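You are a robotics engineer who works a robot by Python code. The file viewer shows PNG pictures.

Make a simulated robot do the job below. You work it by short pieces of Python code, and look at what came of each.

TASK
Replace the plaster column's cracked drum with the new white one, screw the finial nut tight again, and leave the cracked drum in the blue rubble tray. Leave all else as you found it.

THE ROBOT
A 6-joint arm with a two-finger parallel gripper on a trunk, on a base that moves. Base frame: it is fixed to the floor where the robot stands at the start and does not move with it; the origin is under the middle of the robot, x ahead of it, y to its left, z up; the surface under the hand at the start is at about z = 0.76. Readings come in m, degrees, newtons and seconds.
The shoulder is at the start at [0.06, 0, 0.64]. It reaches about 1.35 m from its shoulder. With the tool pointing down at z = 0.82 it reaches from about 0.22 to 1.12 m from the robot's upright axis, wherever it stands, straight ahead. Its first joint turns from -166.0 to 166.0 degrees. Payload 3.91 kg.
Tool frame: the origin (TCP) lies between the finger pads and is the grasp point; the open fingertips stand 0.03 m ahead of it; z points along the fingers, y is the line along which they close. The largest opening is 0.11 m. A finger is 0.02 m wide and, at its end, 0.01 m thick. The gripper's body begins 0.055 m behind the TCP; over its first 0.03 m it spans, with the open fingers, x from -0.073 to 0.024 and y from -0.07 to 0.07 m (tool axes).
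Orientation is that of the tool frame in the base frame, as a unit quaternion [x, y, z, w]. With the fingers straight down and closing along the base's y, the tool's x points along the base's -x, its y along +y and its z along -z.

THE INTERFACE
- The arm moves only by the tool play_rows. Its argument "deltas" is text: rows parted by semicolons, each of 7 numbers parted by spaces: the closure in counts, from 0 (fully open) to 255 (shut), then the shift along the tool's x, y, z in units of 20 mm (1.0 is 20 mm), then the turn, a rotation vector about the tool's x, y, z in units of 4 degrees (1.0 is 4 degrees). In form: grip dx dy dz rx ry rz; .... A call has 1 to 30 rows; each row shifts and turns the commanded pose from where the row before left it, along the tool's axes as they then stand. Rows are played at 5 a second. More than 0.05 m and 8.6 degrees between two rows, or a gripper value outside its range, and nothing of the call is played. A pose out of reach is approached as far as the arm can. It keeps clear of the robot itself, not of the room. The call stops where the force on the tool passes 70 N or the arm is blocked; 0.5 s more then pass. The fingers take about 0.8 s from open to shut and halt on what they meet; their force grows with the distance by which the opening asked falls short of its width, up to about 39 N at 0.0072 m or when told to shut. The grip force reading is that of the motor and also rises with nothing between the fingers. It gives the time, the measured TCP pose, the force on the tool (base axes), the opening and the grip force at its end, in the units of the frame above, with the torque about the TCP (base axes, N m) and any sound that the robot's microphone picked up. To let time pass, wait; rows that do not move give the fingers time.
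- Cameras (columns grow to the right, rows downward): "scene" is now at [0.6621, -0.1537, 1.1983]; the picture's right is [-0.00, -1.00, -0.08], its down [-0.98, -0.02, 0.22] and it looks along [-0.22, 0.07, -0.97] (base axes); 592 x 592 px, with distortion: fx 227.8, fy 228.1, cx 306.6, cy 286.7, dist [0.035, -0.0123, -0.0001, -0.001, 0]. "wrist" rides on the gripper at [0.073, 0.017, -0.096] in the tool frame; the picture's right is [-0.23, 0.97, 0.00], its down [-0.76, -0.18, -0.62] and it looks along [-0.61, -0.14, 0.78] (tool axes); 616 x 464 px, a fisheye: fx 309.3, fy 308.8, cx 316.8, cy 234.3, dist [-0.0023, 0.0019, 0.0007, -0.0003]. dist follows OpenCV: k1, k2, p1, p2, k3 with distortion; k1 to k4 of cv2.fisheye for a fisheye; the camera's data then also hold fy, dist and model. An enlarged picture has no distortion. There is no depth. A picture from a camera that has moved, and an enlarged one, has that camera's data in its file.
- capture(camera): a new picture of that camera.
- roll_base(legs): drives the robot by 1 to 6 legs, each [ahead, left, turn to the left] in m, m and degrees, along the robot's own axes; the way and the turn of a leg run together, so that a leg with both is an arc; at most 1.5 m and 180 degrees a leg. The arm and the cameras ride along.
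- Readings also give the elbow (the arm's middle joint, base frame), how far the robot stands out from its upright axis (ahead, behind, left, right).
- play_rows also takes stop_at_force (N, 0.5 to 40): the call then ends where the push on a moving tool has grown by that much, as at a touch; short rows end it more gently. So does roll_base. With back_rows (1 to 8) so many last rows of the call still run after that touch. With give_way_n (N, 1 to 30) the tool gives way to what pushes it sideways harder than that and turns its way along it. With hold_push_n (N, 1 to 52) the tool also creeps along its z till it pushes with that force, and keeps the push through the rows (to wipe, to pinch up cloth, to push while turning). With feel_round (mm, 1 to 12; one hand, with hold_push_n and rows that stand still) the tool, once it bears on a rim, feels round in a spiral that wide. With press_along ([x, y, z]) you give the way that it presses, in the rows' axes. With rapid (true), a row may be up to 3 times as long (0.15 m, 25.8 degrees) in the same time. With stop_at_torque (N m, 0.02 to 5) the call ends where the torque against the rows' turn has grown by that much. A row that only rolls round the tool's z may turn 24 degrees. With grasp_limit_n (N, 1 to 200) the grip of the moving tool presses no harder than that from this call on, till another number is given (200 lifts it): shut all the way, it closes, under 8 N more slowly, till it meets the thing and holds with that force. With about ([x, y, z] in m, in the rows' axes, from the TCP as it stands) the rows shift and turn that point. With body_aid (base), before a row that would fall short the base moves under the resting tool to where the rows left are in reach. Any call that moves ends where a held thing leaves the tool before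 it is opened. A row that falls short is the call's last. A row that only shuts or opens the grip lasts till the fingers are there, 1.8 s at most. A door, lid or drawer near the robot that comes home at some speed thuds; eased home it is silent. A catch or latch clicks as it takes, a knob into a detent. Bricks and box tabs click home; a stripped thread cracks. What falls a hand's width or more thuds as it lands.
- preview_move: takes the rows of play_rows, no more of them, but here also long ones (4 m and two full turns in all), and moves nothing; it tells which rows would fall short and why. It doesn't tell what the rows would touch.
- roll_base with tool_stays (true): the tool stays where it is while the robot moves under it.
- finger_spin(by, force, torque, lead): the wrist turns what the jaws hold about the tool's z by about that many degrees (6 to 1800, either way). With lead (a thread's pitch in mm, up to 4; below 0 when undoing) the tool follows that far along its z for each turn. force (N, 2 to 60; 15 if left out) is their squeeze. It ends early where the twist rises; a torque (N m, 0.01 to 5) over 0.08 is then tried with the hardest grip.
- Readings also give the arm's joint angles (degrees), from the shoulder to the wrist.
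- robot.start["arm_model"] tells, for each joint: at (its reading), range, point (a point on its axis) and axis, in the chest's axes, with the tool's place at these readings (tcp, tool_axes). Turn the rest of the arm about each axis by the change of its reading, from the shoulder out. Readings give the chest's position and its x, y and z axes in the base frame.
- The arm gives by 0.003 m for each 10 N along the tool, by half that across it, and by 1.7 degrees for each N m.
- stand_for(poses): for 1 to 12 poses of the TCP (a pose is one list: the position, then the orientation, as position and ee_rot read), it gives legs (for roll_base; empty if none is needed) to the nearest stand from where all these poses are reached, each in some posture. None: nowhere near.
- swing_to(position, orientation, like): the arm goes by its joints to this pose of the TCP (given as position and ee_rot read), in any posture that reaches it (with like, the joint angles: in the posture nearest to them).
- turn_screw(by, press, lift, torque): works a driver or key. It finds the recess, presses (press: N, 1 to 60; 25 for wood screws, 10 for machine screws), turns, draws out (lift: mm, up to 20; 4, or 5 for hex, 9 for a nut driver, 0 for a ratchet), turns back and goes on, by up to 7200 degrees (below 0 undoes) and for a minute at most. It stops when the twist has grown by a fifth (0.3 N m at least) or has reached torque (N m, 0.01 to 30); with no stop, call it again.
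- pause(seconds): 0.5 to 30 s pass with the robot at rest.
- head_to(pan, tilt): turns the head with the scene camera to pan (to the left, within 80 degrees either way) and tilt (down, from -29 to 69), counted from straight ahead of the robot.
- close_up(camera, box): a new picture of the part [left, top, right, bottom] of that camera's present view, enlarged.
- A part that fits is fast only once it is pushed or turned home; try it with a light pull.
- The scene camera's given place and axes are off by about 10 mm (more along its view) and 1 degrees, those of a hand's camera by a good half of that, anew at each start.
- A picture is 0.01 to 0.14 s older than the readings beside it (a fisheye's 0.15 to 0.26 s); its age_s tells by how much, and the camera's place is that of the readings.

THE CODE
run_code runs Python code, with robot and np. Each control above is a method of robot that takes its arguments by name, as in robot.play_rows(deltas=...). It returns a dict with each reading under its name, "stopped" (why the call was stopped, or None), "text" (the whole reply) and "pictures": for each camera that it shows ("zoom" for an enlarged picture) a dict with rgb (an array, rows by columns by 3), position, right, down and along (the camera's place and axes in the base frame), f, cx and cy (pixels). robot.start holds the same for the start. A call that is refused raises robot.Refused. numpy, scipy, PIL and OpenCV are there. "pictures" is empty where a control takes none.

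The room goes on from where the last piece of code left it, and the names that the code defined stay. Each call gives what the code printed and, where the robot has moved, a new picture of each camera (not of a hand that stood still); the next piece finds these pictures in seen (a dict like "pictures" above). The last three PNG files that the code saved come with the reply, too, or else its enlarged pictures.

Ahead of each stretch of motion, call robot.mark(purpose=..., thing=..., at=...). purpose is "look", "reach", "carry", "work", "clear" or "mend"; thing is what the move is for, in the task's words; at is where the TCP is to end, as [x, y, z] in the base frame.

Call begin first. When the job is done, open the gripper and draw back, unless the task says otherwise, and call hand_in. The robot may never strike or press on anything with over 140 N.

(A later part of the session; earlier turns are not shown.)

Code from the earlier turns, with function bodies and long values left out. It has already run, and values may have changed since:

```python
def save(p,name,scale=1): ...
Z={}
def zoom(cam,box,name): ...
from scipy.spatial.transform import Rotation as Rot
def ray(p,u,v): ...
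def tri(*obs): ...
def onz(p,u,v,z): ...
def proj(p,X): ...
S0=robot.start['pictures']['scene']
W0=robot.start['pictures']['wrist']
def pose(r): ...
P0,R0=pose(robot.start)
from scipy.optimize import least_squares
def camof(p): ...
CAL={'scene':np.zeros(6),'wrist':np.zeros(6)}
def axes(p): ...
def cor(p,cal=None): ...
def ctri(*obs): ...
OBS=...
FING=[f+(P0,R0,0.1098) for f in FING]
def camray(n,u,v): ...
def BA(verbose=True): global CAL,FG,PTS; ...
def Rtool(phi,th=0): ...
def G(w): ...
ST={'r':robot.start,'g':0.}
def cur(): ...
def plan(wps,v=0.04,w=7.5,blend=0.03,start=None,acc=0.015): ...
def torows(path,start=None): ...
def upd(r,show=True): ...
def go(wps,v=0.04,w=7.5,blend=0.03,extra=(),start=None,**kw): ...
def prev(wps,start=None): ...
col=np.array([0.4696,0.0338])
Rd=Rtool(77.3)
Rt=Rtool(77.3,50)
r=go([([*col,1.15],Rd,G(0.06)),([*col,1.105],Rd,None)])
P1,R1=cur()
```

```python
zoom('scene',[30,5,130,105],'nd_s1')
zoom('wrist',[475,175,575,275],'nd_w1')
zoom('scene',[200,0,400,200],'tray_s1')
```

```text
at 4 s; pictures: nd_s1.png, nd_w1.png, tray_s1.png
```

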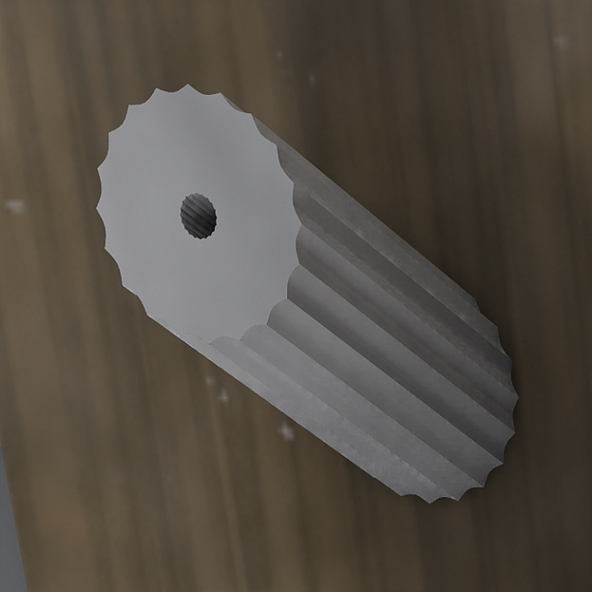

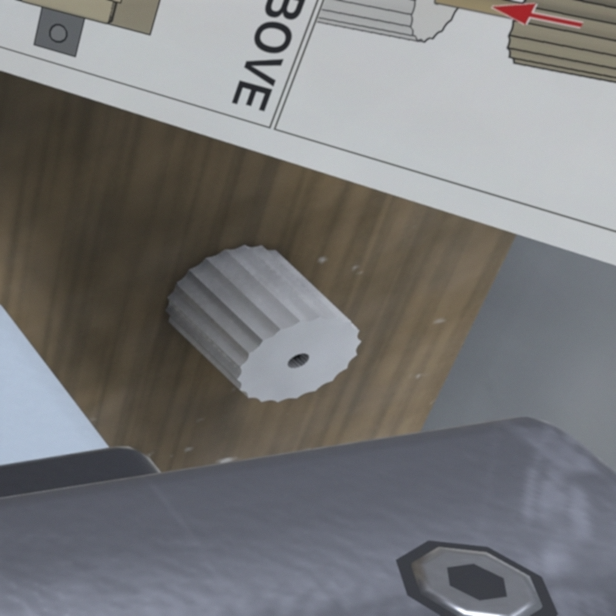

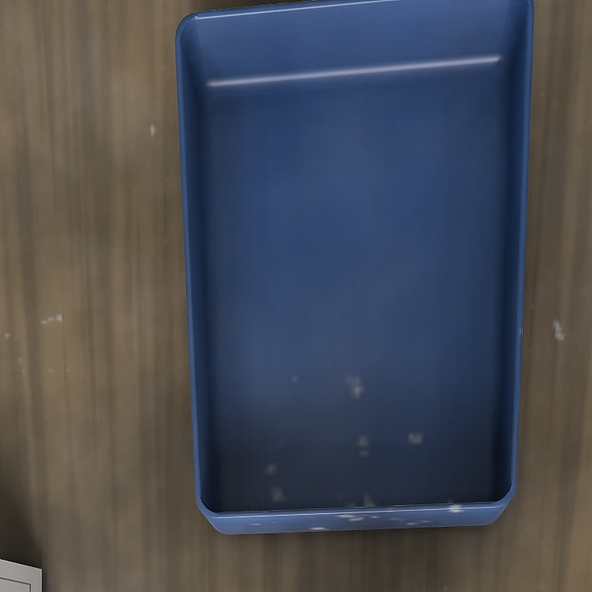

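```python
for a,b in((S0,W0),(Z['S1'],Z['W1'])):
    print(axes(a).T@(b['position']-a['position']),Rot.from_matrix(axes(a).T@axes(b)).as_rotvec())
def add(k,*o): OBS.setdefault(k,[]).extend(o)
add('ab1',('top_s1',109,135),('top_w1',457,537))
add('ab2',('top_s1',107,526),('top_w1',413,206))
add('ab3',('top_s1',489,153),('top_w1',222,587))
add('ab4',('top_s1',455,553),('top_w1',124,282))
add('tip',('top_s1',294,515),('top_w1',308,484))
add('pl1',('base_s1',121,180));add('pl3',('base_s1',468,191));add('pl2',('top_w1',393,52))
add('screwR',('base_s1',294,129.5))
add('screwL',('base_s',203,181),('top_w1',260,44))
add('ndhole',('nd_s1',198.5,216),('nd_w1',298.5,360))
add('sp1',('tray_s1',355,386));add('sp2',('tray_s1',295,378));add('sp3',('tray_s1',152.5,131))
add('sp4',('nd_s',258,159),('nd_s1',286,432),('nd_w1',322.5,260))
add('shbr',('tray_s1',42,569),('W1',450,153))
BA()
zoom('scene',[160,440,280,560],'fl_s1')
zoom('scene',[390,460,510,580],'fr_s1')
zoom('wrist',[220,80,440,300],'f_w1')
```

```text
[-0.0147  0.1713 -0.0373] [-0.1864  1.2797 -2.6361]
[-0.0157  0.1718 -0.037 ] [-0.1857  1.2803 -2.6364]
scene [ 0.0047  0.0027 -0.0117  0.0251  0.0064 -0.0217] +- [0.0005 0.0005 0.0011 0.0012 0.0023 0.0023]
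wrist [-0.0083  0.0027  0.0056  0.0011  0.0071  0.0071] +- [0.0005 0.0007 0.0012 0.0019 0.0025 0.0022]
fg [-0.0003  0.0013 -0.    ]
ndhole [ 0.7356 -0.3632  0.8161] sd [0.0017 0.0024 0.0031] [1.1, 1.8, 0.4, 1.4]
ab1 [0.4867 0.0006 1.0041] sd [0.0004 0.0004 0.0012] [1.0, 1.5, 1.8, 2.3]
ab2 [0.5014 0.066  1.0048] sd [0.0005 0.0005 0.0012] [0.2, 0.8, 2.2, 2.2]
ab3 [0.4323 0.0125 1.0042] sd [0.0006 0.0005 0.0013] [0.5, 0.7, 1.6, 2.8]
ab4 [0.4471 0.078  1.0046] sd [0.0006 0.0006 0.0013] [0.3, 0.7, 2.0, 2.3]
tip [0.4667 0.0394 1.0376] sd [0.0004 0.0004 0.0011] [0.4, 1.2, 2.0, 2.9]
pl1 [ 0.5018 -0.0143  0.7831] sd [0.0006 0.0007 0.003 ] [0.1, 0.6, 0.2]
pl2 [0.5229 0.0725 0.7874] sd [0.0008 0.0009 0.0029] [0.2, 0.7, 0.5]
pl3 [0.4127 0.0056 0.7834] sd [0.0012 0.0009 0.0035] [0.2, 0.6, 0.1]
screwR [ 0.4545 -0.017   0.7645] sd [0.0009 0.0008 0.0034] [0.5, 0.5, 0.2]
shtr [ 0.761  -0.2011  1.0206] sd [0.0046 0.002  0.0066] [0.9, 1.1]
shbr [ 0.6123 -0.1572  0.7627] sd [0.0017 0.0016 0.0047] [0.8, 0.8, 0.5, 0.6]
sp1 [ 0.4311 -0.2057  0.763 ] sd [0.0013 0.0014 0.0034] [0.1, 0.6, 0.5]
sp2 [ 0.46   -0.2168  0.7614] sd [0.0011 0.0014 0.0034] [0.5, 0.6, 0.1]
sp3 [ 0.5053 -0.3386  0.7589] sd [0.0012 0.0023 0.0036] [0.4, 0.7, 0.5]
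screwL [0.4816 0.0949 0.7694] sd [0.001  0.001  0.0033] [0.2, 0.2]
sp4 [ 0.7776 -0.3614  0.7639] sd [0.0021 0.0027 0.0039] [0.3, 0.8, 1.1]
fing [3.5 2.9 1.8 1.5 2.2 2.  1.9 1.6]
at 4 s; pictures: fl_s1.png, fr_s1.png, f_w1.png
```

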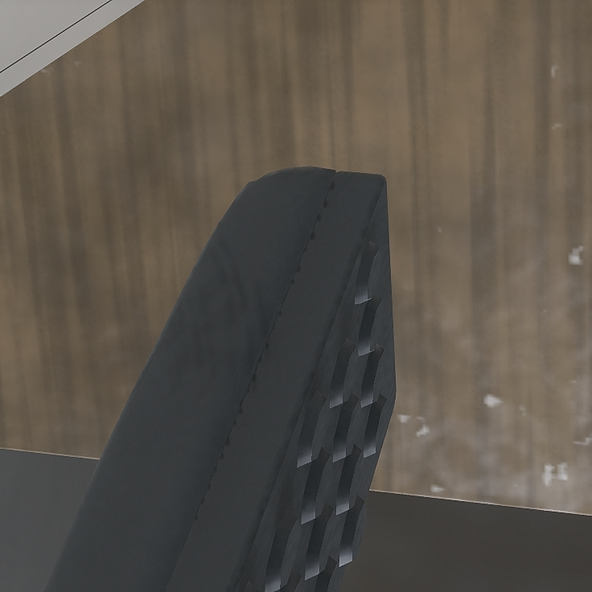

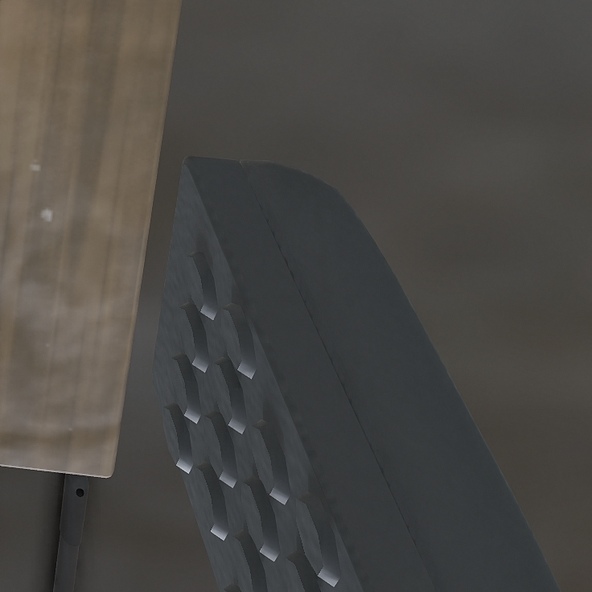

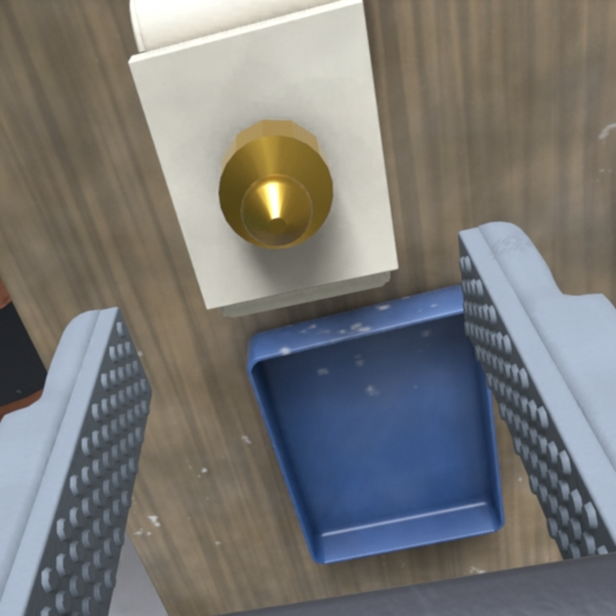

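```python
STN={}   # id -> dict(P,R,w,cams)
def station(i,r=None,pics=None):
    r=r or ST['r']; pics=pics or {c:robot.capture(camera=c)['pictures'][c] for c in('scene','wrist')}
    P,R=pose(r); STN[i]=dict(P0=P,R0=R,P=P,R=R,w=r['grip_width'],cams={c:(np.array(p['position']),axes(p)) for c,p in pics.items()}); ST['id']=i
    for c,n in(('scene','S'),('wrist','W')): Z[n+str(i)]=dict(pics[c],st=i)
    avgpose()
def meanR(L): U,_,Vt=np.linalg.svd(np.mean(L,0)); return U@Vt
def avgpose():
    global NOM
    NOM={c:(np.mean([s['R0'].T@(s['cams'][c][0]-s['P0']) for s in STN.values()],0),meanR([s['R0'].T@s['cams'][c][1] for s in STN.values()])) for c in('scene','wrist')}
    for s in STN.values():
        R=meanR([s['R0']]+[s['cams'][c][1]@NOM[c][1].T for c in NOM]*2); P=np.mean([s['P0']]+[s['cams'][c][0]-R@NOM[c][0] for c in NOM],0)
        s['Pm'],s['Rm']=P,R
        if not s.get('fit'): s['P'],s['R']=P,R
station(0,robot.start,robot.start['pictures']);station(1,ST['r'],{'scene':Z['S1'],'wrist':Z['W1']})
for n in Z: Z[n]=dict(Z[n],st=1 if n.endswith('1') and n!='s1' else 0)
def zoom(cam,box,name):
    r=robot.close_up(camera=cam,box=[int(round(b)) for b in box]); p=dict(r['pictures']['zoom'],st=ST['id']); Z[name]=p; save(p,name+'.png'); return p
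HE={c:(NOM[c][0]+NOM[c][1]@CAL[c][:3],NOM[c][1]@Rot.from_rotvec(CAL[c][3:]).as_matrix()) for c in NOM}
def cor(p):
    if isinstance(p,str): p=Z[p]
    s=STN[p['st']];t,M=HE[camof(p)];q=dict(p);q['position']=s['P']+s['R']@t;q['right'],q['down'],q['along']=(s['R']@M).T;return q
FING=[f[:5] for f in FING]+[('fl_s1',386,175,-1,1),('fl_s1',396,396,1,1),('fr_s1',185,156,-1,-1),('fr_s1',153,367,1,-1),
  ('f_w1',119,307,1,-1),('f_w1',152,391,-1,-1),('f_w1',458,232,1,1)]
def BA(verbose=True,only=None):
    global HE,PTS,FG
    keys=[k for k in OBS if len(OBS[k])>1]; X0=np.array([ctri(*OBS[k])[0] for k in keys]); cn=['scene','wrist']
    sid=sorted({Z[o[0]]['st'] for k in keys for o in OBS[k]}); ns=len(sid)
    O=[(i,cn.index(camof(Z[n])),sid.index(Z[n]['st']),camray(n,u,v),np.hypot(1.2/Z[n]['f'],0.001)) for i,k in enumerate(keys) for n,u,v in OBS[k]]
    oi,oc,os_,od,osg=[np.array(a) for a in zip(*O)]
    F=[(cn.index(camof(Z[n])),camray(n,u,v),sx,sy,STN[Z[n]['st']]['w']) for n,u,v,sx,sy in FING]
    fc,fd,fx,fy,fw=[np.array(a) for a in zip(*F)]
    def unpack(x):
        t=np.array([NOM[c][0]+NOM[c][1]@x[6*j:6*j+3] for j,c in enumerate(cn)]);M=np.array([NOM[c][1]@Rot.from_rotvec(x[6*j+3:6*j+6]).as_matrix() for j,c in enumerate(cn)])
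        d=x[15:15+6*ns].reshape(-1,6);P=np.array([STN[s]['Pm'] for s in sid])+d[:,:3];R=Rot.from_rotvec(d[:,3:]).as_matrix()@np.array([STN[s]['Rm'] for s in sid])
        return t,M,d,P,R,x[12:15],x[15+6*ns:].reshape(-1,3)
    def res(x):
        t,M,d,P,R,fg,X=unpack(x)
        v=np.einsum('nji,nj->ni',M[oc],np.einsum('nji,nj->ni',R[os_],X[oi]-P[os_])-t[oc]);r1=(v/np.linalg.norm(v,axis=1)[:,None]-od)/osg[:,None]
        Y=np.c_[fx*(0.01+fg[0]),fy*(fw/2+fg[1]),np.full(len(fx),0.03+fg[2])];v=np.einsum('nji,nj->ni',M[fc],Y-t[fc]);r2=(v/np.linalg.norm(v,axis=1)[:,None]-fd)/0.002
        return np.r_[r1.ravel(),r2.ravel(),x[:3]/[0.008,0.008,0.012],x[3:6]/0.015,x[6:9]/0.005,x[9:12]/0.008,fg/[0.001,0.001,0.001],(d/([0.0005]*3+[0.001]*3)).ravel()]
    x0=np.r_[np.concatenate([np.r_[NOM[c][1].T@(HE[c][0]-NOM[c][0]),Rot.from_matrix(NOM[c][1].T@HE[c][1]).as_rotvec()] for c in cn]),np.zeros(3+6*ns),X0.ravel()]
    sol=least_squares(res,x0,x_scale=0.01,loss='soft_l1',f_scale=2.0); x=sol.x
    t,M,d,P,R,FG,X=unpack(x);HE={c:(t[j],M[j]) for j,c in enumerate(cn)};PTS=dict(zip(keys,X))
    for j,s in enumerate(sid): STN[s].update(P=P[j],R=R[j],fit=True)
    sd=np.sqrt(np.diag(np.linalg.inv(sol.jac.T@sol.jac)));rr=np.linalg.norm(sol.fun.reshape(-1,3),axis=1)
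    if verbose:
        print('scene',x[:6],'+-',sd[:6],t[0]);print('wrist',x[6:12],'+-',sd[6:12],t[1]);print('fg',FG,'\nstations',sid,'\n',d*1000)
        for i,k in enumerate(keys):
            if only is None or k in only: print(k,PTS[k],'sd',sd[15+6*ns+3*i:18+6*ns+3*i],rr[:len(O)][oi==i].round(1))
        print('fing',rr[len(O):len(O)+len(F)].round(1))
BA()
```

```text
scene [ 0.0026  0.003  -0.0097  0.0278  0.0124 -0.0203] +- [0.0003 0.0005 0.0011 0.0015 0.0019 0.002 ] [-0.0853  0.005  -0.0323]
wrist [-0.0065  0.0024  0.0087  0.0026  0.0041  0.005 ] +- [0.0003 0.0007 0.001  0.0018 0.0021 0.0019] [ 0.0675  0.0099 -0.0919]
fg [-0.0006  0.0004 -0.0001] 
stations [0, 1] 
 [[-0.2855  0.0881  0.551   0.6834  0.1068  0.6543]
 [ 0.2855 -0.0881 -0.551  -0.2414  0.1773 -0.453 ]]
ndhole [ 0.7368 -0.3651  0.8114] sd [0.0015 0.0022 0.0029] [0.5 0.8 0.9 1. ]
ab1 [ 0.488  -0.0003  1.0036] sd [0.0005 0.0005 0.0012] [1.1 1.4 0.9 1.1]
ab2 [0.5024 0.0643 1.004 ] sd [0.0005 0.0006 0.0012] [0.8 0.4 1.2 1.1]
ab3 [0.4344 0.0115 1.0038] sd [0.0006 0.0005 0.0013] [0.4 0.8 0.9 1.5]
ab4 [0.4489 0.0762 1.004 ] sd [0.0006 0.0007 0.0013] [0.4 0.7 1.  1.1]
tip [0.4685 0.0379 1.0368] sd [0.0005 0.0005 0.0012] [0.6 1.  0.6 0.9]
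pl1 [ 0.5022 -0.015   0.7819] sd [0.0007 0.0007 0.0026] [0.1 0.5 0.2]
pl2 [0.523  0.0714 0.7859] sd [0.0008 0.0009 0.0025] [0.3 0.9 0.2]
pl3 [0.4134 0.0049 0.7818] sd [0.0011 0.0008 0.003 ] [0.1 0.5 0.2]
screwR [ 0.455  -0.0177  0.7629] sd [0.0009 0.0007 0.003 ] [0.4 0.2 0.2]
shtr [ 0.7611 -0.2003  1.0192] sd [0.0038 0.0017 0.0054] [0.9 1.2]
shbr [ 0.6122 -0.1574  0.7607] sd [0.0015 0.0014 0.0041] [1.2 0.8 0.6 0.6]
sp1 [ 0.4315 -0.206   0.7619] sd [0.0012 0.0012 0.003 ] [0.4 0.7 0.6]
sp2 [ 0.4603 -0.217   0.7603] sd [0.001  0.0013 0.003 ] [0.2 0.3 0.2]
sp3 [ 0.5055 -0.339   0.7575] sd [0.0011 0.002  0.0031] [0.3 0.4 0.7]
screwL [0.4818 0.0937 0.7673] sd [0.0009 0.001  0.0029] [0.7 0.7]
sp4 [ 0.7799 -0.3654  0.7565] sd [0.002  0.0027 0.0038] [0.4 0.9 1.5]
fing [10.9  9.3  6.   5.5  0.7  1.3  1.   0.4  3.   2.8  2.9  2.   0.3  0.6  0.9]
at 4 s; pictures: none, as the robot has not moved
```

```python
FALL=list(FING)
FING=[f for f in FALL if camof(Z[f[0]])=='wrist']
BA()
for st in(0,1):
  for sx in(1,-1):
    for sy in(1,-1):
        o=[f[:3] for f in FALL if Z[f[0]]['st']==st and f[3]==sx and f[4]==sy]
        if len(o)==2:
            X,e=ctri(*o);print(st,sx,sy,STN[st]['R'].T@(X-STN[st]['P']),e)
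for f in FALL:
    if camof(Z[f[0]])=='scene':
        d=camray(*f[:3]);o,dd=ray(Z[f[0]],f[1],f[2]);print(f,d/d[2],proj(Z['S%d'%Z[f[0]]['st']],o+dd))
```

```text
scene [ 0.0022  0.0042 -0.0103  0.0286  0.0107 -0.0175] +- [0.0004 0.0009 0.0013 0.0016 0.0021 0.0027] [-0.0842  0.0053 -0.0331]
wrist [-0.0065  0.0025  0.0082  0.0027  0.0046  0.0083] +- [0.0004 0.0007 0.0013 0.0018 0.0025 0.002 ] [ 0.0678  0.0099 -0.0923]
fg [-0.0004  0.0005 -0.0001] 
stations [0, 1] 
 [[-0.1488  0.1052  0.4784  0.3964 -0.0063  0.5398]
 [ 0.1488 -0.1052 -0.4784 -0.0174  0.2332 -0.4608]]
ndhole [ 0.7349 -0.3633  0.8147] sd [0.0016 0.0024 0.0032] [0.5 1.  0.8 1. ]
ab1 [0.4884 0.0002 1.0051] sd [0.0005 0.0006 0.0016] [1.1 1.7 0.6 1. ]
ab2 [0.5029 0.0644 1.0055] sd [0.0005 0.0006 0.0016] [0.9 0.4 0.6 0.4]
ab3 [0.4351 0.0122 1.0053] sd [0.0006 0.0006 0.0016] [0.5 1.1 0.6 0.9]
ab4 [0.4497 0.0765 1.0056] sd [0.0006 0.0007 0.0016] [0.5 0.8 0.4 0.5]
tip [0.469  0.0384 1.0381] sd [0.0005 0.0006 0.0015] [0.6 1.2 0.1 0. ]
pl1 [ 0.5028 -0.0145  0.7848] sd [0.0007 0.0007 0.0029] [0.  0.5 0.2]
pl2 [0.5237 0.0715 0.7888] sd [0.0008 0.0009 0.0028] [0.3 1.  0.2]
pl3 [0.4145 0.0055 0.7848] sd [0.0011 0.0009 0.0032] [0.  0.6 0.2]
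screwR [ 0.4559 -0.0171  0.766 ] sd [0.0009 0.0008 0.0032] [0.5 0.1 0.3]
shtr [ 0.7597 -0.2     1.0208] sd [0.0039 0.0018 0.0054] [1.  1.2]
shbr [ 0.6118 -0.1566  0.7637] sd [0.0015 0.0015 0.0043] [1.2 0.8 0.5 0.6]
sp1 [ 0.432  -0.2043  0.7648] sd [0.0013 0.0013 0.0033] [0.3 0.7 0.6]
sp2 [ 0.4606 -0.2154  0.7632] sd [0.0011 0.0014 0.0032] [0.2 0.3 0.2]
sp3 [ 0.5052 -0.3367  0.7607] sd [0.0012 0.0021 0.0034] [0.3 0.3 0.6]
screwL [0.4828 0.0937 0.7703] sd [0.001  0.0011 0.0032] [0.8 0.8]
sp4 [ 0.7778 -0.3637  0.7602] sd [0.0021 0.0029 0.0041] [0.3 0.9 1.4]
fing [0.2 0.4 0.1 0.3 0.4 0.5 0.1]
0 1 1 [0.0091 0.0567 0.0297] [1.3, 1.3]
0 1 -1 [ 0.0102 -0.0542  0.0295] [1.0, 1.0]
0 -1 1 [-0.0099  0.0566  0.0295] [1.3, 1.3]
0 -1 -1 [-0.0088 -0.0541  0.0293] [0.9, 0.9]
1 1 1 [0.0102 0.0304 0.0286] [0.1, 0.1]
1 1 -1 [ 0.0101 -0.0301  0.0289] [0.0, 0.0]
1 -1 -1 [-0.0084 -0.03    0.0284] [0.1, 0.1]
('fl_s', 367, 115, -1, 1) [-0.6309  0.7565  1.    ] [159.2884 463.2657]
('fl_s', 395, 330, 1, 1) [-0.6061  0.9466  1.    ] [164.7006 508.0839]
('fr_s', 139, 101, -1, -1) [0.8501 0.8876 1.    ] [504.3409 493.7411]
('fr_s', 93, 300, 1, -1) [0.8039 1.0875 1.    ] [493.1612 539.883 ]
('fl_s1', 386, 175, -1, 1) [-0.2921  0.8082  1.    ] [238.5887 474.6551]
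('fl_s1', 396, 396, 1, 1) [-0.2834  1.0011  1.    ] [240.2621 520.4814]
('fr_s1', 185, 156, -1, -1) [0.5231 0.8822 1.    ] [428.1448 492.3442]
('fr_s1', 153, 367, 1, -1) [0.4945 1.0708 1.    ] [421.6023 536.6963]
at 4 s; pictures: none, as the robot has not moved
```

```python
FING=[f for f in FALL if camof(Z[f[0]])=='wrist' or Z[f[0]]['st']==1]
BA(only=['tip','ab1','ab2','ab3','ab4','ndhole','sp3','sp4','pl1'])
col=np.mean([PTS[k][:2] for k in('tip','ab1','ab2','ab3','ab4')],0);zab=np.mean([PTS['ab%d'%i][2] for i in(1,2,3,4)]);print(col,zab)
e=PTS['ab2']-PTS['ab1']+PTS['ab4']-PTS['ab3'];print('cap yaw',np.degrees(np.arctan2(e[1],e[0])),np.linalg.norm(e)/2,np.linalg.norm(PTS['ab1']-PTS['ab3']))
def cz(n,u,v,z): return onz(cor(n),u,v,z)
X=cz('top_s1',291,267,zab);rn=np.linalg.norm(X[:2]-col);print('nut r',rn)
for z in np.arange(0.008,0.018,0.002): print(z,[round(np.linalg.norm(cz(n,u,v,zab+z)[:2]-col),4) for n,u,v in[('top_s1',290,319),('top_s1',190,400),('top_s1',392,410),('top_w1',301,373)]])
# new drum
nd=PTS['ndhole'];
for uv in[(288,299),(298,264),(301,224),(188,84),(97,207)]: print('r',np.linalg.norm(cz('nd_s1',*uv,nd[2])[:2]-nd[:2]))
print('hole r',[np.linalg.norm(cz('nd_s',*uv,nd[2])[:2]-cz('nd_s',341.5,276,nd[2])[:2]) for uv in[(324,276),(359,276),(341,258),(341,294)]])
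def zat(n,u,v,xy):
    o,d=ray(cor(n),u,v);t=(np.array(xy)-o[:2])@d[:2]/(d[:2]@d[:2]);X=o+t*d;return X[2],np.linalg.norm(X[:2]-xy)
for a,b in[((288,299),(503,464)),((298,264),(515,433)),((268,325),(484,487))]: print('bottom',zat('nd_s1',*b,cz('nd_s1',*a,nd[2])[:2]))
print('tray rim',ctri(('tray_s1',455,508),('tray_s',61,338)),ctri(('tray_s1',203,511),('tray_s',108,113),('tray_w',558,380)))
```

```text
scene [ 0.0024  0.0029 -0.0093  0.0278  0.0111 -0.0187] +- [0.0003 0.0005 0.0011 0.0015 0.0019 0.0022] [-0.0852  0.0051 -0.0318]
wrist [-0.0065  0.0024  0.0092  0.0029  0.0046  0.0071] +- [0.0003 0.0007 0.001  0.0018 0.0022 0.0019] [ 0.0673  0.0098 -0.0914]
fg [-0.0006  0.0002 -0.0001] 
stations [0, 1] 
 [[-0.4004 -0.1621  0.4873  0.389   0.0261  0.8502]
 [ 0.4004  0.1621 -0.4873 -0.0808  0.2683 -0.4299]]
ndhole [ 0.736  -0.3643  0.8124] sd [0.0015 0.0023 0.0029] [0.5 0.8 0.8 1.1]
ab1 [ 0.4884 -0.0002  1.0036] sd [0.0005 0.0005 0.0012] [1.3 1.5 0.6 1.1]
ab2 [0.5028 0.0642 1.0039] sd [0.0005 0.0006 0.0012] [0.9 0.3 0.8 0.6]
ab3 [0.4349 0.0117 1.0037] sd [0.0006 0.0005 0.0013] [0.4 0.9 0.6 0.9]
ab4 [0.4495 0.0762 1.004 ] sd [0.0006 0.0007 0.0012] [0.5 0.7 0.5 0.6]
tip [0.4689 0.038  1.0366] sd [0.0005 0.0005 0.0012] [0.7 1.  0.2 0.2]
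pl1 [ 0.5027 -0.0149  0.7826] sd [0.0007 0.0007 0.0026] [0.1 0.5 0.2]
sp3 [ 0.5055 -0.338   0.7582] sd [0.0011 0.002  0.0031] [0.3 0.3 0.7]
sp4 [ 0.7789 -0.3645  0.7578] sd [0.002  0.0027 0.0038] [0.4 0.9 1.5]
fing [0.1 1.1 0.6 0.2 0.4 0.3 1.2 1.7 0.3 0.4 0.5]
[0.4689 0.038 ] 1.0037931382089396
cap yaw 77.32551855097626 0.06607081129002411 0.05474149471375844
nut r 0.013596232164550234
0.008 [np.float64(0.01), np.float64(0.0144), np.float64(0.0153), np.float64(0.0117)]
0.01 [np.float64(0.0113), np.float64(0.014), np.float64(0.0147), np.float64(0.0123)]
0.012 [np.float64(0.0125), np.float64(0.0138), np.float64(0.0142), np.float64(0.0129)]
0.014 [np.float64(0.0138), np.float64(0.0136), np.float64(0.0139), np.float64(0.0135)]
0.016 [np.float64(0.015), np.float64(0.0137), np.float64(0.0138), np.float64(0.0141)]
r 0.02601966004586704
r 0.025311613085196142
r 0.025201026272009926
r 0.024544151566086497
r 0.024790749973198193
hole r [np.float64(0.004431336942733198), np.float64(0.004424279934730593), np.float64(0.004524342139059162), np.float64(0.004511546725475031)]
bottom (np.float64(0.7555712075423596), np.float64(0.0001713313276335145))
bottom (np.float64(0.7552181575551651), np.float64(0.0007540567110903703))
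bottom (np.float64(0.7557123269582025), np.float64(0.0007633628724120422))
tray rim (array([ 0.3988, -0.1316,  0.794 ]), [0.3, 0.3]) (array([ 0.5164, -0.1552,  0.7902]), [1.9, 3.5, 1.7])
at 4 s; pictures: none, as the robot has not moved
```

```python
def best(): s=STN[ST['id']]; return s['P'],s['R']
def newst():
    station(max(STN)+1); s=STN[ST['id']]; return ST['id']
robot.mark(purpose='reach',thing='finial nut',at=[*col,1.037])
r=go([([*col,1.037],Rtool(92.3),G(0.038))],v=0.02,start=best())
i=newst();print(i,best())
zoom('scene',[230,390,430,590],'n_s2');zoom('wrist',[250,110,410,270],'n_w2')
```

```text
5 rows; stopped: None miss mm [-2.594  -1.0739  1.3   ]
t: 5.8
position: [0.4663, 0.0369, 1.0383]
ee_rot: [0.693, 0.721, 0.001, -0.001]
force: [0.4, -0.6, -0.3]
wrist_torque: [0.01, -0.02, -0.01]
grip_width: 0.0381
grip_force: 0.1
joint angles: [-5.1, -18.4, 0.0, 110.4, 0.2, 87.9, 92.9]
joints allow a turn about the tool's z of: [80.0, -260.0]
robot x, y, heading: [0.0007, -0.0014, -0.1]
2 (array([0.4658, 0.0364, 1.0381]), array([[-0.0388,  0.9992,  0.0011],
       [ 0.9992,  0.0388,  0.0039],
       [ 0.0039,  0.0012, -1.    ]]))
at 6 s; pictures: scene, wrist, n_s2.png, n_w2.png
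```

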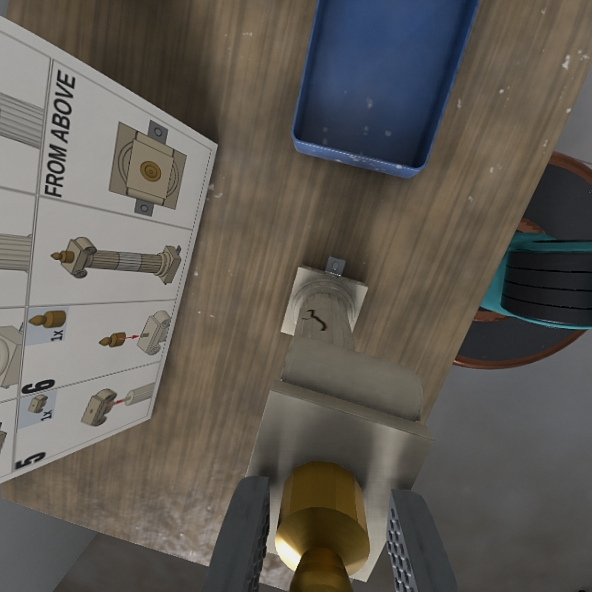

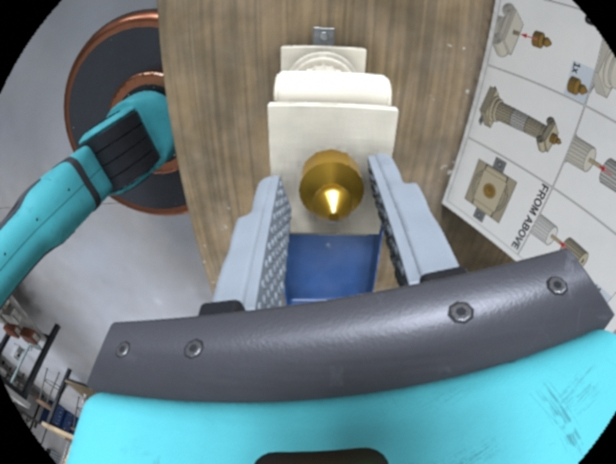

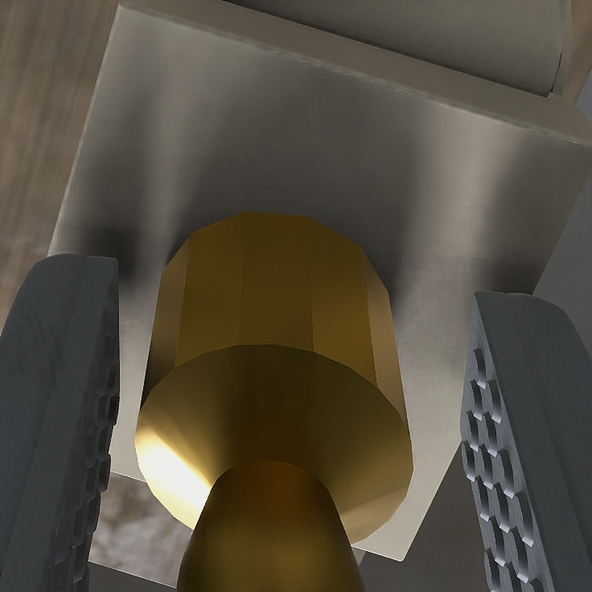

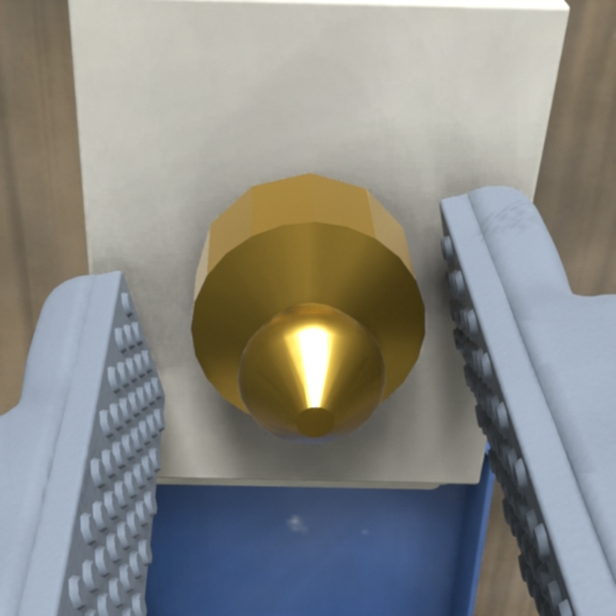

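```python
add('tip',('n_w2',315,421));add('ab1',('n_s2',121,5),('n_w2',478,484));add('ab2',('n_w2',568,10));add('ab4',('n_s2',403,561),('W2',268,105))
add('screwR',('S2',335.5,266));add('screwL',('W2',323.5,37));add('shbr',('S2',218,144),('W2',442,204));add('sp1',('S2',370,104),('n_w2',296,522))
FING+=[('n_s2',118,259,-1,1),('n_s2',474,291,-1,-1),('n_w2',122,271,1,-1),('n_w2',165,398,-1,-1),('n_w2',441,200,1,1)]
BA(only=['tip','ab1','ab2','ab3','ab4','ndhole','sp3','sp4','pl1'])
P,R=best();print('tip in tool',R.T@(PTS['tip']-P),'ab centre',R.T@(np.mean([PTS['ab%d'%i] for i in(1,2,3,4)],0)-P))
```

```text
scene [ 0.0025  0.0026 -0.0097  0.0275  0.0118 -0.0188] +- [0.0003 0.0005 0.001  0.0014 0.0017 0.0021] [-0.0858  0.0049 -0.032 ]
wrist [-0.0056  0.0019  0.0079  0.0013  0.0026  0.0061] +- [0.0003 0.0007 0.0009 0.0017 0.002  0.0017] [ 0.0676  0.0102 -0.0919]
fg [-0.0006  0.0005 -0.0001] 
stations [0, 1, 2] 
 [[-0.5412 -0.3018  0.3797  0.3818 -0.0515  1.2471]
 [-0.1277  0.1074 -0.4875 -0.5484 -0.3246  0.0343]
 [ 0.7551  0.1852  0.0835  0.3067  0.8962 -0.6162]]
ndhole [ 0.7363 -0.3652  0.8119] sd [0.0014 0.002  0.0026] [0.6 0.9 1.  1.4]
ab1 [ 0.4881 -0.0004  1.0037] sd [0.0004 0.0004 0.0011] [1.7 1.5 1.3 0.4 1.  1. ]
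ab2 [0.5023 0.0643 1.0037] sd [0.0004 0.0004 0.0011] [1.1 0.3 0.5 1.6 0.9]
ab3 [0.4343 0.0116 1.0035] sd [0.0005 0.0004 0.0012] [0.3 0.8 0.8 1.2]
ab4 [0.449  0.0765 1.0036] sd [0.0005 0.0005 0.0011] [0.3 0.8 1.1 1.  0.6 0.5]
tip [0.4683 0.0382 1.0363] sd [0.0004 0.0004 0.0011] [0.8 1.  0.2 1.5 0.9]
pl1 [ 0.5024 -0.0151  0.7821] sd [0.0006 0.0006 0.0023] [0.  0.5 0.2]
sp3 [ 0.5053 -0.339   0.7576] sd [0.0011 0.0018 0.0029] [0.2 0.6 0.8]
sp4 [ 0.7791 -0.365   0.7575] sd [0.0018 0.0024 0.0034] [0.6 0.9 1.9]
fing [0.1 0.9 0.4 0.  1.3 1.2 0.8 2.4 0.5 0.1 0.4 1.8 2.  0.3 1.1 1.3]
tip in tool [0.0015 0.0018 0.0019] ab centre [0.0012 0.0019 0.0346]
at 6 s; pictures: none, as the robot has not moved
```

```python
def step(d=(0,0,0),rv=(0,0,0),g=None,n=1):
    g=ST['g'] if g is None else g
    return ['%d '%round(g)+' '.join('%.4f'%x for x in np.r_[np.array(d)/0.02/n,np.array(rv)/4/n])]*n
def play(rows,**kw):
    r=robot.play_rows(deltas='; '.join(rows),**kw);ST['g']=float(rows[-1].split()[0]);print('stopped:',r['stopped']);return upd(r)
col=np.array([0.4684,0.0381])
robot.mark(purpose='reach',thing='finial nut',at=[*col,1.036])
play(step((0.0014,0.0019,0.0024),g=G(0.034)))
robot.mark(purpose='work',thing='finial nut',at=[*col,1.0375])
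r=upd(robot.finger_spin(by=-360,force=20,torque=1.0,lead=-1.5))
i=newst();print(i,best())
zoom('scene',[230,390,430,590],'n_s3');zoom('wrist',[250,110,410,270],'n_w3')
```

```text
stopped: None
t: 6.7
position: [0.4688, 0.0382, 1.0349]
ee_rot: [0.693, 0.721, 0.001, -0.001]
force: [-0.5, 0.2, 0.2]
wrist_torque: [-0.02, -0.03, 0.0]
grip_width: 0.0342
grip_force: 0.0
joint angles: [-5.3, -18.1, 0.0, 110.5, 0.2, 87.5, 93.1]
joints allow a turn about the tool's z of: [70.0, -260.0]
robot x, y, heading: [0.0007, -0.0014, -0.1]
t: 20.2
position: [0.4681, 0.039, 1.0377]
ee_rot: [0.72, -0.694, 0.001, 0.001]
force: [-0.3, -0.5, -0.4]
mean force: [-0.28, -0.41, -2.22]
wrist_torque: [0.01, 0.01, -0.02]
grip_width: 0.0423
grip_force: 0.1
joint angles: [-5.5, -18.1, 0.0, 110.2, -0.2, 87.8, -86.5]
robot x, y, heading: [0.0007, -0.0014, -0.1]
fingers rolled: -360.0
strokes: 3
3 (array([0.4682, 0.0388, 1.0374]), array([[ 0.0369, -0.9993,  0.0001],
       [-0.9993, -0.0369, -0.0034],
       [ 0.0034, -0.    , -1.    ]]))
at 20 s; pictures: scene, wrist, n_s3.png, n_w3.png
```

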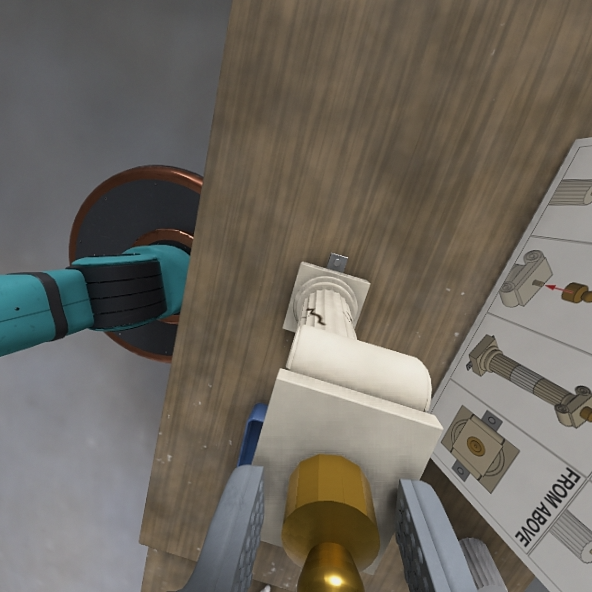

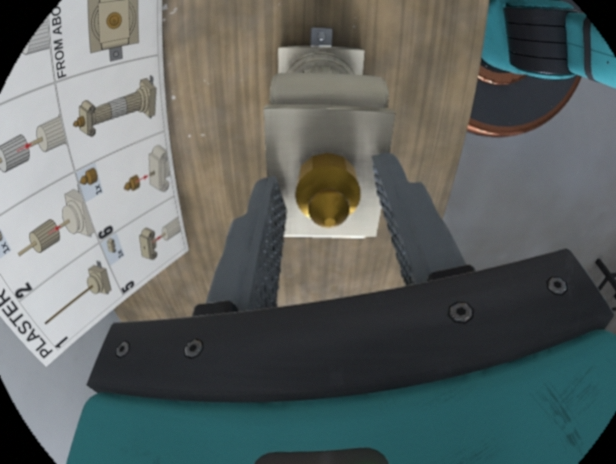

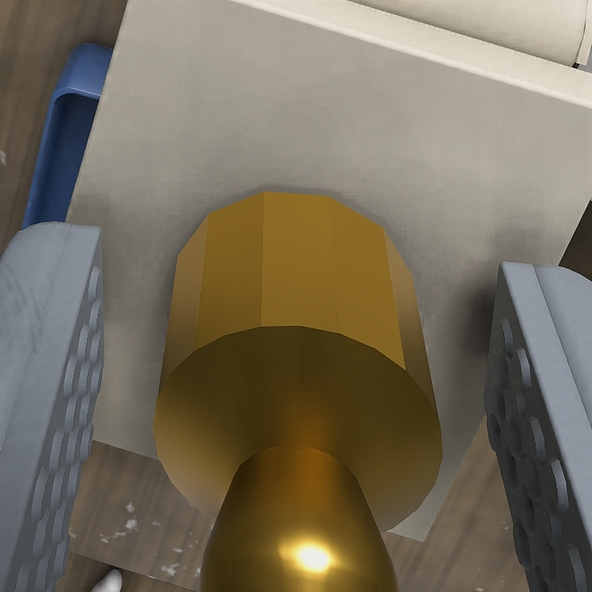

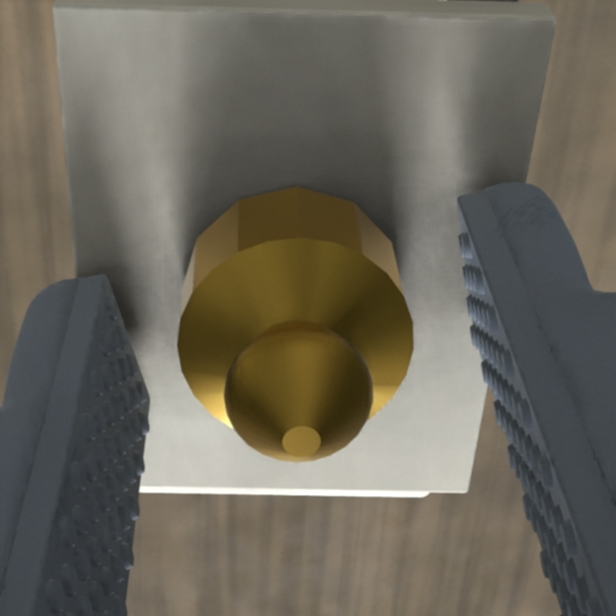

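```python
add('ab1',('n_w3',57,12),('n_s3',424,542));add('ab3',('n_w3',553,19));add('ab4',('n_w3',467,491),('S3',279,376));add('ab2',('S3',443,428))
add('screwR',('W3',321.5,38.5));add('screwL',('S3',337.5,262))
FING+=[('n_s3',101,227,-1,1),('n_s3',501,262,-1,-1),('n_w3',105,274,1,-1),('n_w3',150,403,-1,-1),('n_w3',457,197,1,1)]
BA(only=['tip','ab1','ab2','ab3','ab4','ndhole','sp3','sp4','pl1','screwR','screwL'])
C=np.mean([PTS['ab%d'%i] for i in(1,2,3,4)],0);col=C[:2];zab=C[2];print(C)
def fitcirc(obs,x0,r=None):
    def f(x): return [np.linalg.norm(cz(n,u,v,x[2])[:2]-x[:2])-(r or x[3]) for n,u,v in obs]
    s=least_squares(f,x0 if r is None else x0[:3],x_scale=0.01);return s.x,s.fun*1000
print('top rim 2',fitcirc([('n_w2',312,224),('n_w2',255,236),('n_w2',369,237),('n_w2',192,317),('n_w2',425,320),('n_s2',237,345),('n_s2',312,349),('n_s2',176,367),('n_s2',375,381),('n_s2',413,470),('n_s2',135,445)],[*col,1.018,0.0137]))
print('top rim 3',fitcirc([('n_w3',299,239),('n_w3',240,251),('n_w3',360,252),('n_w3',178,333),('n_w3',413,335),('n_s3',262,326),('n_s3',338,330),('n_s3',199,347),('n_s3',403,364),('n_s3',442,452),('n_s3',154,425)],[*col,1.018,0.0137]))
print('bot rim 2',fitcirc([('n_w2',311,173),('n_w2',253,185),('n_w2',367,188),('n_s2',245,212),('n_s2',310,217),('n_s2',190,233),('n_s2',361,248)],[*col,1.004],0.0137))
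print('bot rim 3',fitcirc([('n_w3',297,186),('n_w3',239,201),('n_w3',357,203),('n_s3',265,192),('n_s3',331,197),('n_s3',209,212),('n_s3',383,228)],[*col,1.004],0.0137))
print(best())
```

```text
scene [ 0.0026  0.0028 -0.0097  0.028   0.0124 -0.0178] +- [0.0002 0.0004 0.001  0.0013 0.0015 0.002 ] [-0.0855  0.0049 -0.0321]
wrist [-0.0053  0.0023  0.0073  0.0026  0.0014  0.0063] +- [0.0003 0.0007 0.0009 0.0015 0.0019 0.0016] [ 0.0677  0.0103 -0.0924]
fg [-0.0004  0.0006 -0.    ] 
stations [0, 1, 2, 3] 
 [[-0.3005 -0.3579  0.3701  0.4806 -0.4135  1.3238]
 [-0.2843  0.3519 -0.9659 -0.3288 -0.2228 -0.011 ]
 [ 0.6574  0.5508 -0.5464  0.3501  0.9888 -0.5147]
 [ 0.0119 -0.5435  1.472  -0.3239  0.1211 -0.2194]]
ndhole [ 0.737  -0.3668  0.8096] sd [0.0013 0.0019 0.0025] [0.4 0.7 1.  1.1]
ab1 [ 0.488  -0.      1.0033] sd [0.0003 0.0003 0.0011] [1.7 1.4 1.6 0.4 0.9 1.1 0.6 0.7]
ab2 [0.5024 0.0649 1.0031] sd [0.0004 0.0004 0.0011] [1.  0.2 0.7 1.4 1.3 3.2]
ab3 [0.434  0.0119 1.0029] sd [0.0004 0.0004 0.0012] [0.7 0.6 1.7 1.3 1.5]
ab4 [0.4487 0.0775 1.0028] sd [0.0004 0.0005 0.0011] [0.1 0.7 0.6 2.1 1.1 0.4 0.9 3.3]
tip [0.4682 0.0386 1.036 ] sd [0.0003 0.0004 0.0011] [0.8 0.9 0.2 1.4 0.8]
pl1 [ 0.5022 -0.0146  0.7802] sd [0.0006 0.0006 0.0023] [0.  0.6 0.2]
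screwR [ 0.4549 -0.0172  0.7612] sd [0.0007 0.0006 0.0025] [0.3 0.3 0.4 0.3 0.9]
sp3 [ 0.5047 -0.3401  0.7555] sd [0.001  0.0017 0.0029] [0.2 0.6 0.9]
screwL [0.4816 0.0948 0.7648] sd [0.0007 0.0008 0.0023] [0.8 0.7 1.1 1.8]
sp4 [ 0.7802 -0.367   0.7545] sd [0.0017 0.0023 0.0032] [0.5 0.8 1.7]
fing [ 0.2  0.3  0.2  0.5  2.7  1.7  2.6  1.3  0.6  0.7  0.3  2.2  3.9  0.1  0.5  0.8 11.7 10.8  0.4  1.3  0. ]
[0.4683 0.0386 1.003 ]
top rim 2 (array([0.4684, 0.0383, 1.0172, 0.0138]), array([-0.0987,  0.1304, -0.2067,  0.306 , -0.3101, -0.064 , -0.0062,  0.154 , -0.0043, -0.2926,  0.3923]))
top rim 3 (array([0.4684, 0.0388, 1.0181, 0.0142]), array([-0.1325,  0.0607,  0.0524,  0.0523, -0.2209, -0.1377,  0.0393,  0.0977,  0.0545, -0.0802,  0.2144]))
bot rim 2 (array([0.4687, 0.0385, 1.0032]), array([-0.123 ,  0.2311, -0.133 , -0.0662, -0.0117,  0.1987, -0.0792]))
bot rim 3 (array([0.4681, 0.0385, 1.0032]), array([-0.0137,  0.0032,  0.0423, -0.2203, -0.0447,  0.2168,  0.1873]))
(array([0.4682, 0.0383, 1.0389]), array([[ 0.0367, -0.9993,  0.    ],
       [-0.9993, -0.0367, -0.0037],
       [ 0.0037,  0.0001, -1.    ]]))
at 20 s; pictures: none, as the robot has not moved
```

```python
FING+=[f for f in FALL if camof(Z[f[0]])=='scene' and Z[f[0]]['st']==0]
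def cor(p):
    if isinstance(p,str): p=Z[p]
    s=STN[p['st']];t,M=HE[camof(p)];q=dict(p)
    if camof(p)=='scene': t=t+s.get('so',np.zeros(3))
    q['position']=s['P']+s['R']@t;q['right'],q['down'],q['along']=(s['R']@M).T;return q
def BA(verbose=True,only=None):
    global HE,PTS,FG
    keys=[k for k in OBS if len(OBS[k])>1]; X0=np.array([ctri(*OBS[k])[0] for k in keys]); cn=['scene','wrist']
    sid=sorted({Z[o[0]]['st'] for k in keys for o in OBS[k]}|{Z[f[0]]['st'] for f in FING}); ns=len(sid)
    O=[(i,cn.index(camof(Z[n])),sid.index(Z[n]['st']),camray(n,u,v),np.hypot(1.0/Z[n]['f'],0.0007)) for i,k in enumerate(keys) for n,u,v in OBS[k]]
    oi,oc,os_,od,osg=[np.array(a) for a in zip(*O)]
    F=[(cn.index(camof(Z[n])),camray(n,u,v),sx,sy,STN[Z[n]['st']]['w'],sid.index(Z[n]['st'])) for n,u,v,sx,sy in FING]
    fc,fd,fx,fy,fw,fs=[np.array(a) for a in zip(*F)]
    Pm=np.array([STN[s]['Pm'] for s in sid]);Rm=np.array([STN[s]['Rm'] for s in sid])
    def unpack(x):
        t=np.array([NOM[c][0]+NOM[c][1]@x[6*j:6*j+3] for j,c in enumerate(cn)]);M=np.array([NOM[c][1]@Rot.from_rotvec(x[6*j+3:6*j+6]).as_matrix() for j,c in enumerate(cn)])
        d=x[15:15+9*ns].reshape(-1,9);P=Pm+d[:,:3];R=Rot.from_rotvec(d[:,3:6]).as_matrix()@Rm
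        return t,M,d,P,R,x[12:15],x[15+9*ns:].reshape(-1,3)
    def res(x):
        t,M,d,P,R,fg,X=unpack(x)
        v=np.einsum('nji,nj->ni',M[oc],np.einsum('nji,nj->ni',R[os_],X[oi]-P[os_])-t[oc]-d[os_,6:]*(oc==0)[:,None]);r1=(v/np.linalg.norm(v,axis=1)[:,None]-od)/osg[:,None]
        Y=np.c_[fx*(0.01+fg[0]),fy*(fw/2+fg[1]),np.full(len(fx),0.03+fg[2])];v=np.einsum('nji,nj->ni',M[fc],Y-t[fc]-d[fs,6:]*(fc==0)[:,None]);r2=(v/np.linalg.norm(v,axis=1)[:,None]-fd)/0.0015
        return np.r_[r1.ravel(),r2.ravel(),x[:3]/[0.008,0.008,0.012],x[3:6]/0.015,x[6:9]/0.005,x[9:12]/0.008,fg/[0.001,0.001,0.001],(d/([0.0007]*3+[0.0015]*3+[0.002]*3)).ravel()]
    x0=np.r_[np.concatenate([np.r_[NOM[c][1].T@(HE[c][0]-NOM[c][0]),Rot.from_matrix(NOM[c][1].T@HE[c][1]).as_rotvec()] for c in cn]),np.zeros(3+9*ns),X0.ravel()]
    sol=least_squares(res,x0,x_scale=0.01,loss='soft_l1',f_scale=2.0); x=sol.x
    t,M,d,P,R,FG,X=unpack(x);HE={c:(t[j],M[j]) for j,c in enumerate(cn)};PTS=dict(zip(keys,X))
    for j,s in enumerate(sid): STN[s].update(P=P[j],R=R[j],fit=True,so=d[j,6:])
    sd=np.sqrt(np.diag(np.linalg.inv(sol.jac.T@sol.jac)));rr=np.linalg.norm(sol.fun.reshape(-1,3),axis=1)
    if verbose:
        print('scene',x[:6],'+-',sd[:6],t[0]);print('wrist',x[6:12],'+-',sd[6:12],t[1]);print('fg',FG,'\nstations',sid,'\n',(d*1000).round(1))
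        for i,k in enumerate(keys):
            if only is None or k in only: print(k,PTS[k],'sd',sd[15+9*ns+3*i:18+9*ns+3*i],rr[:len(O)][oi==i].round(1))
        print('fing',rr[len(O):len(O)+len(F)].round(1))
BA(only=['tip','ab1','ab2','ab3','ab4','ndhole','sp3','sp4','pl1','screwR','screwL'])
RIM={'t2':[('n_w2',312,224),('n_w2',255,236),('n_w2',369,237),('n_w2',192,317),('n_w2',425,320),('n_s2',237,345),('n_s2',312,349),('n_s2',176,367),('n_s2',375,381),('n_s2',413,470),('n_s2',135,445)],
't3':[('n_w3',299,239),('n_w3',240,251),('n_w3',360,252),('n_w3',178,333),('n_w3',413,335),('n_s3',262,326),('n_s3',338,330),('n_s3',199,347),('n_s3',403,364),('n_s3',442,452),('n_s3',154,425)],
'b2':[('n_w2',311,173),('n_w2',253,185),('n_w2',367,188),('n_s2',245,212),('n_s2',310,217),('n_s2',190,233),('n_s2',361,248)],
'b3':[('n_w3',297,186),('n_w3',239,201),('n_w3',357,203),('n_s3',265,192),('n_s3',331,197),('n_s3',209,212),('n_s3',383,228)]}
for k in RIM: print(k,fitcirc(RIM[k],[*col,1.01,0.0137],0.0139 if k[0]=='b' else None)[0])
```

```text
scene [ 0.0036  0.003  -0.01    0.0261  0.0077 -0.016 ] +- [0.0011 0.0012 0.0014 0.0014 0.0013 0.0014] [-0.0853  0.0039 -0.0323]
wrist [-0.0053  0.0023  0.0067  0.0011  0.0011  0.0072] +- [0.0002 0.0006 0.0009 0.0015 0.0013 0.0014] [ 0.0681  0.0104 -0.0929]
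fg [-0.0005  0.0007 -0.    ] 
stations [0, 1, 2, 3] 
 [[-0.1  0.3 -0.5  0.1 -1.   1.   0.7 -1.8 -0.1]
 [-0.6  0.1 -0.2 -0.1 -0.8  0.4 -1.5  0.7 -0.2]
 [ 0.7  0.2  0.2 -0.1  1.6 -1.1 -1.4  0.2  0.1]
 [ 0.  -0.6  0.5 -0.2  0.2 -0.3  2.6  0.5 -0. ]]
ndhole [ 0.734  -0.3639  0.8155] sd [0.0012 0.0016 0.0021] [0.1 0.1 0.2 0.4]
ab1 [ 0.4878 -0.0008  1.0037] sd [0.0004 0.0004 0.0011] [1.6 0.8 0.3 0.7 0.5 0.4 1.3 1. ]
ab2 [0.5025 0.0644 1.0037] sd [0.0004 0.0004 0.0011] [0.4 0.4 0.5 0.5 0.5 0.4]
ab3 [0.4339 0.0112 1.0033] sd [0.0005 0.0004 0.0011] [0.3 0.8 0.9 0.5 1. ]
ab4 [0.4487 0.0768 1.0035] sd [0.0004 0.0005 0.0011] [0.6 0.2 0.3 0.4 0.7 0.7 0.5 1.6]
tip [0.4681 0.038  1.0365] sd [0.0004 0.0004 0.0011] [0.5 0.3 0.4 0.4 0.5]
pl1 [ 0.5028 -0.016   0.7846] sd [0.0006 0.0006 0.0019] [0.3 0.3 0.2]
screwR [ 0.4559 -0.0183  0.7657] sd [0.0006 0.0006 0.0021] [0.3 0.3 0.7 0.1 1.5]
sp3 [ 0.505  -0.3376  0.7608] sd [0.0009 0.0015 0.0024] [0.2 0.3 0.5]
screwL [0.4815 0.0941 0.7668] sd [0.0007 0.0007 0.002 ] [1.1 0.6 1.2 0.6]
sp4 [ 0.7764 -0.364   0.7614] sd [0.0016 0.0018 0.0026] [0.2 0.2 0.5]
fing [0.9 0.9 0.4 0.4 0.3 0.3 1.1 2.6 0.8 0.4 0.3 1.  0.7 0.4 1.1 1.  0.4 0.3 0.7 2.3 0.1 0.  0.5 1.  0.6]
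t2 [0.4682 0.0377 1.0177 0.014 ]
t3 [0.4683 0.0377 1.0188 0.0139]
b2 [0.4684 0.038  1.0037]
b3 [0.4681 0.0376 1.0049]
at 20 s; pictures: none, as the robot has not moved
```

```python
C=np.mean([PTS['ab%d'%i] for i in(1,2,3,4)],0);col=C[:2];zab=C[2];print(C)
SOc=np.array([0.0006,0.0003,0.]);SOe=np.array([-0.0001,-0.002,0.])
def newst():
    station(max(STN)+1); s=STN[ST['id']]; s['so']=SOc+s['R'].T@SOe; print('station',ST['id'],s['P']); return ST['id']
robot.mark(purpose='work',thing='finial nut',at=[*col,1.045])
r=upd(robot.finger_spin(by=-1800,force=20,torque=1.0,lead=-1.25))
i=newst()
zoom('scene',[230,390,430,590],'n_s%d'%i);zoom('wrist',[250,110,410,270],'n_w%d'%i)
```

```text
[0.4682 0.0379 1.0036]
t: 80.1
position: [0.4681, 0.0379, 1.0427]
ee_rot: [0.97, -0.241, -0.004, -0.004]
force: [-0.1, 0.6, 0.0]
mean force: [0.84, -0.14, -0.46]
wrist_torque: [-0.03, -0.04, 0.03]
grip_width: 0.0421
grip_force: 0.2
joint angles: [-5.0, -18.0, 0.0, 109.7, 0.6, 88.6, -147.1]
robot x, y, heading: [0.0007, -0.0014, -0.1]
fingers rolled: -1320.0
strokes: 8
station 4 [0.4678 0.0378 1.0423]
at 80 s; pictures: scene, wrist, n_s4.png, n_w4.png
```

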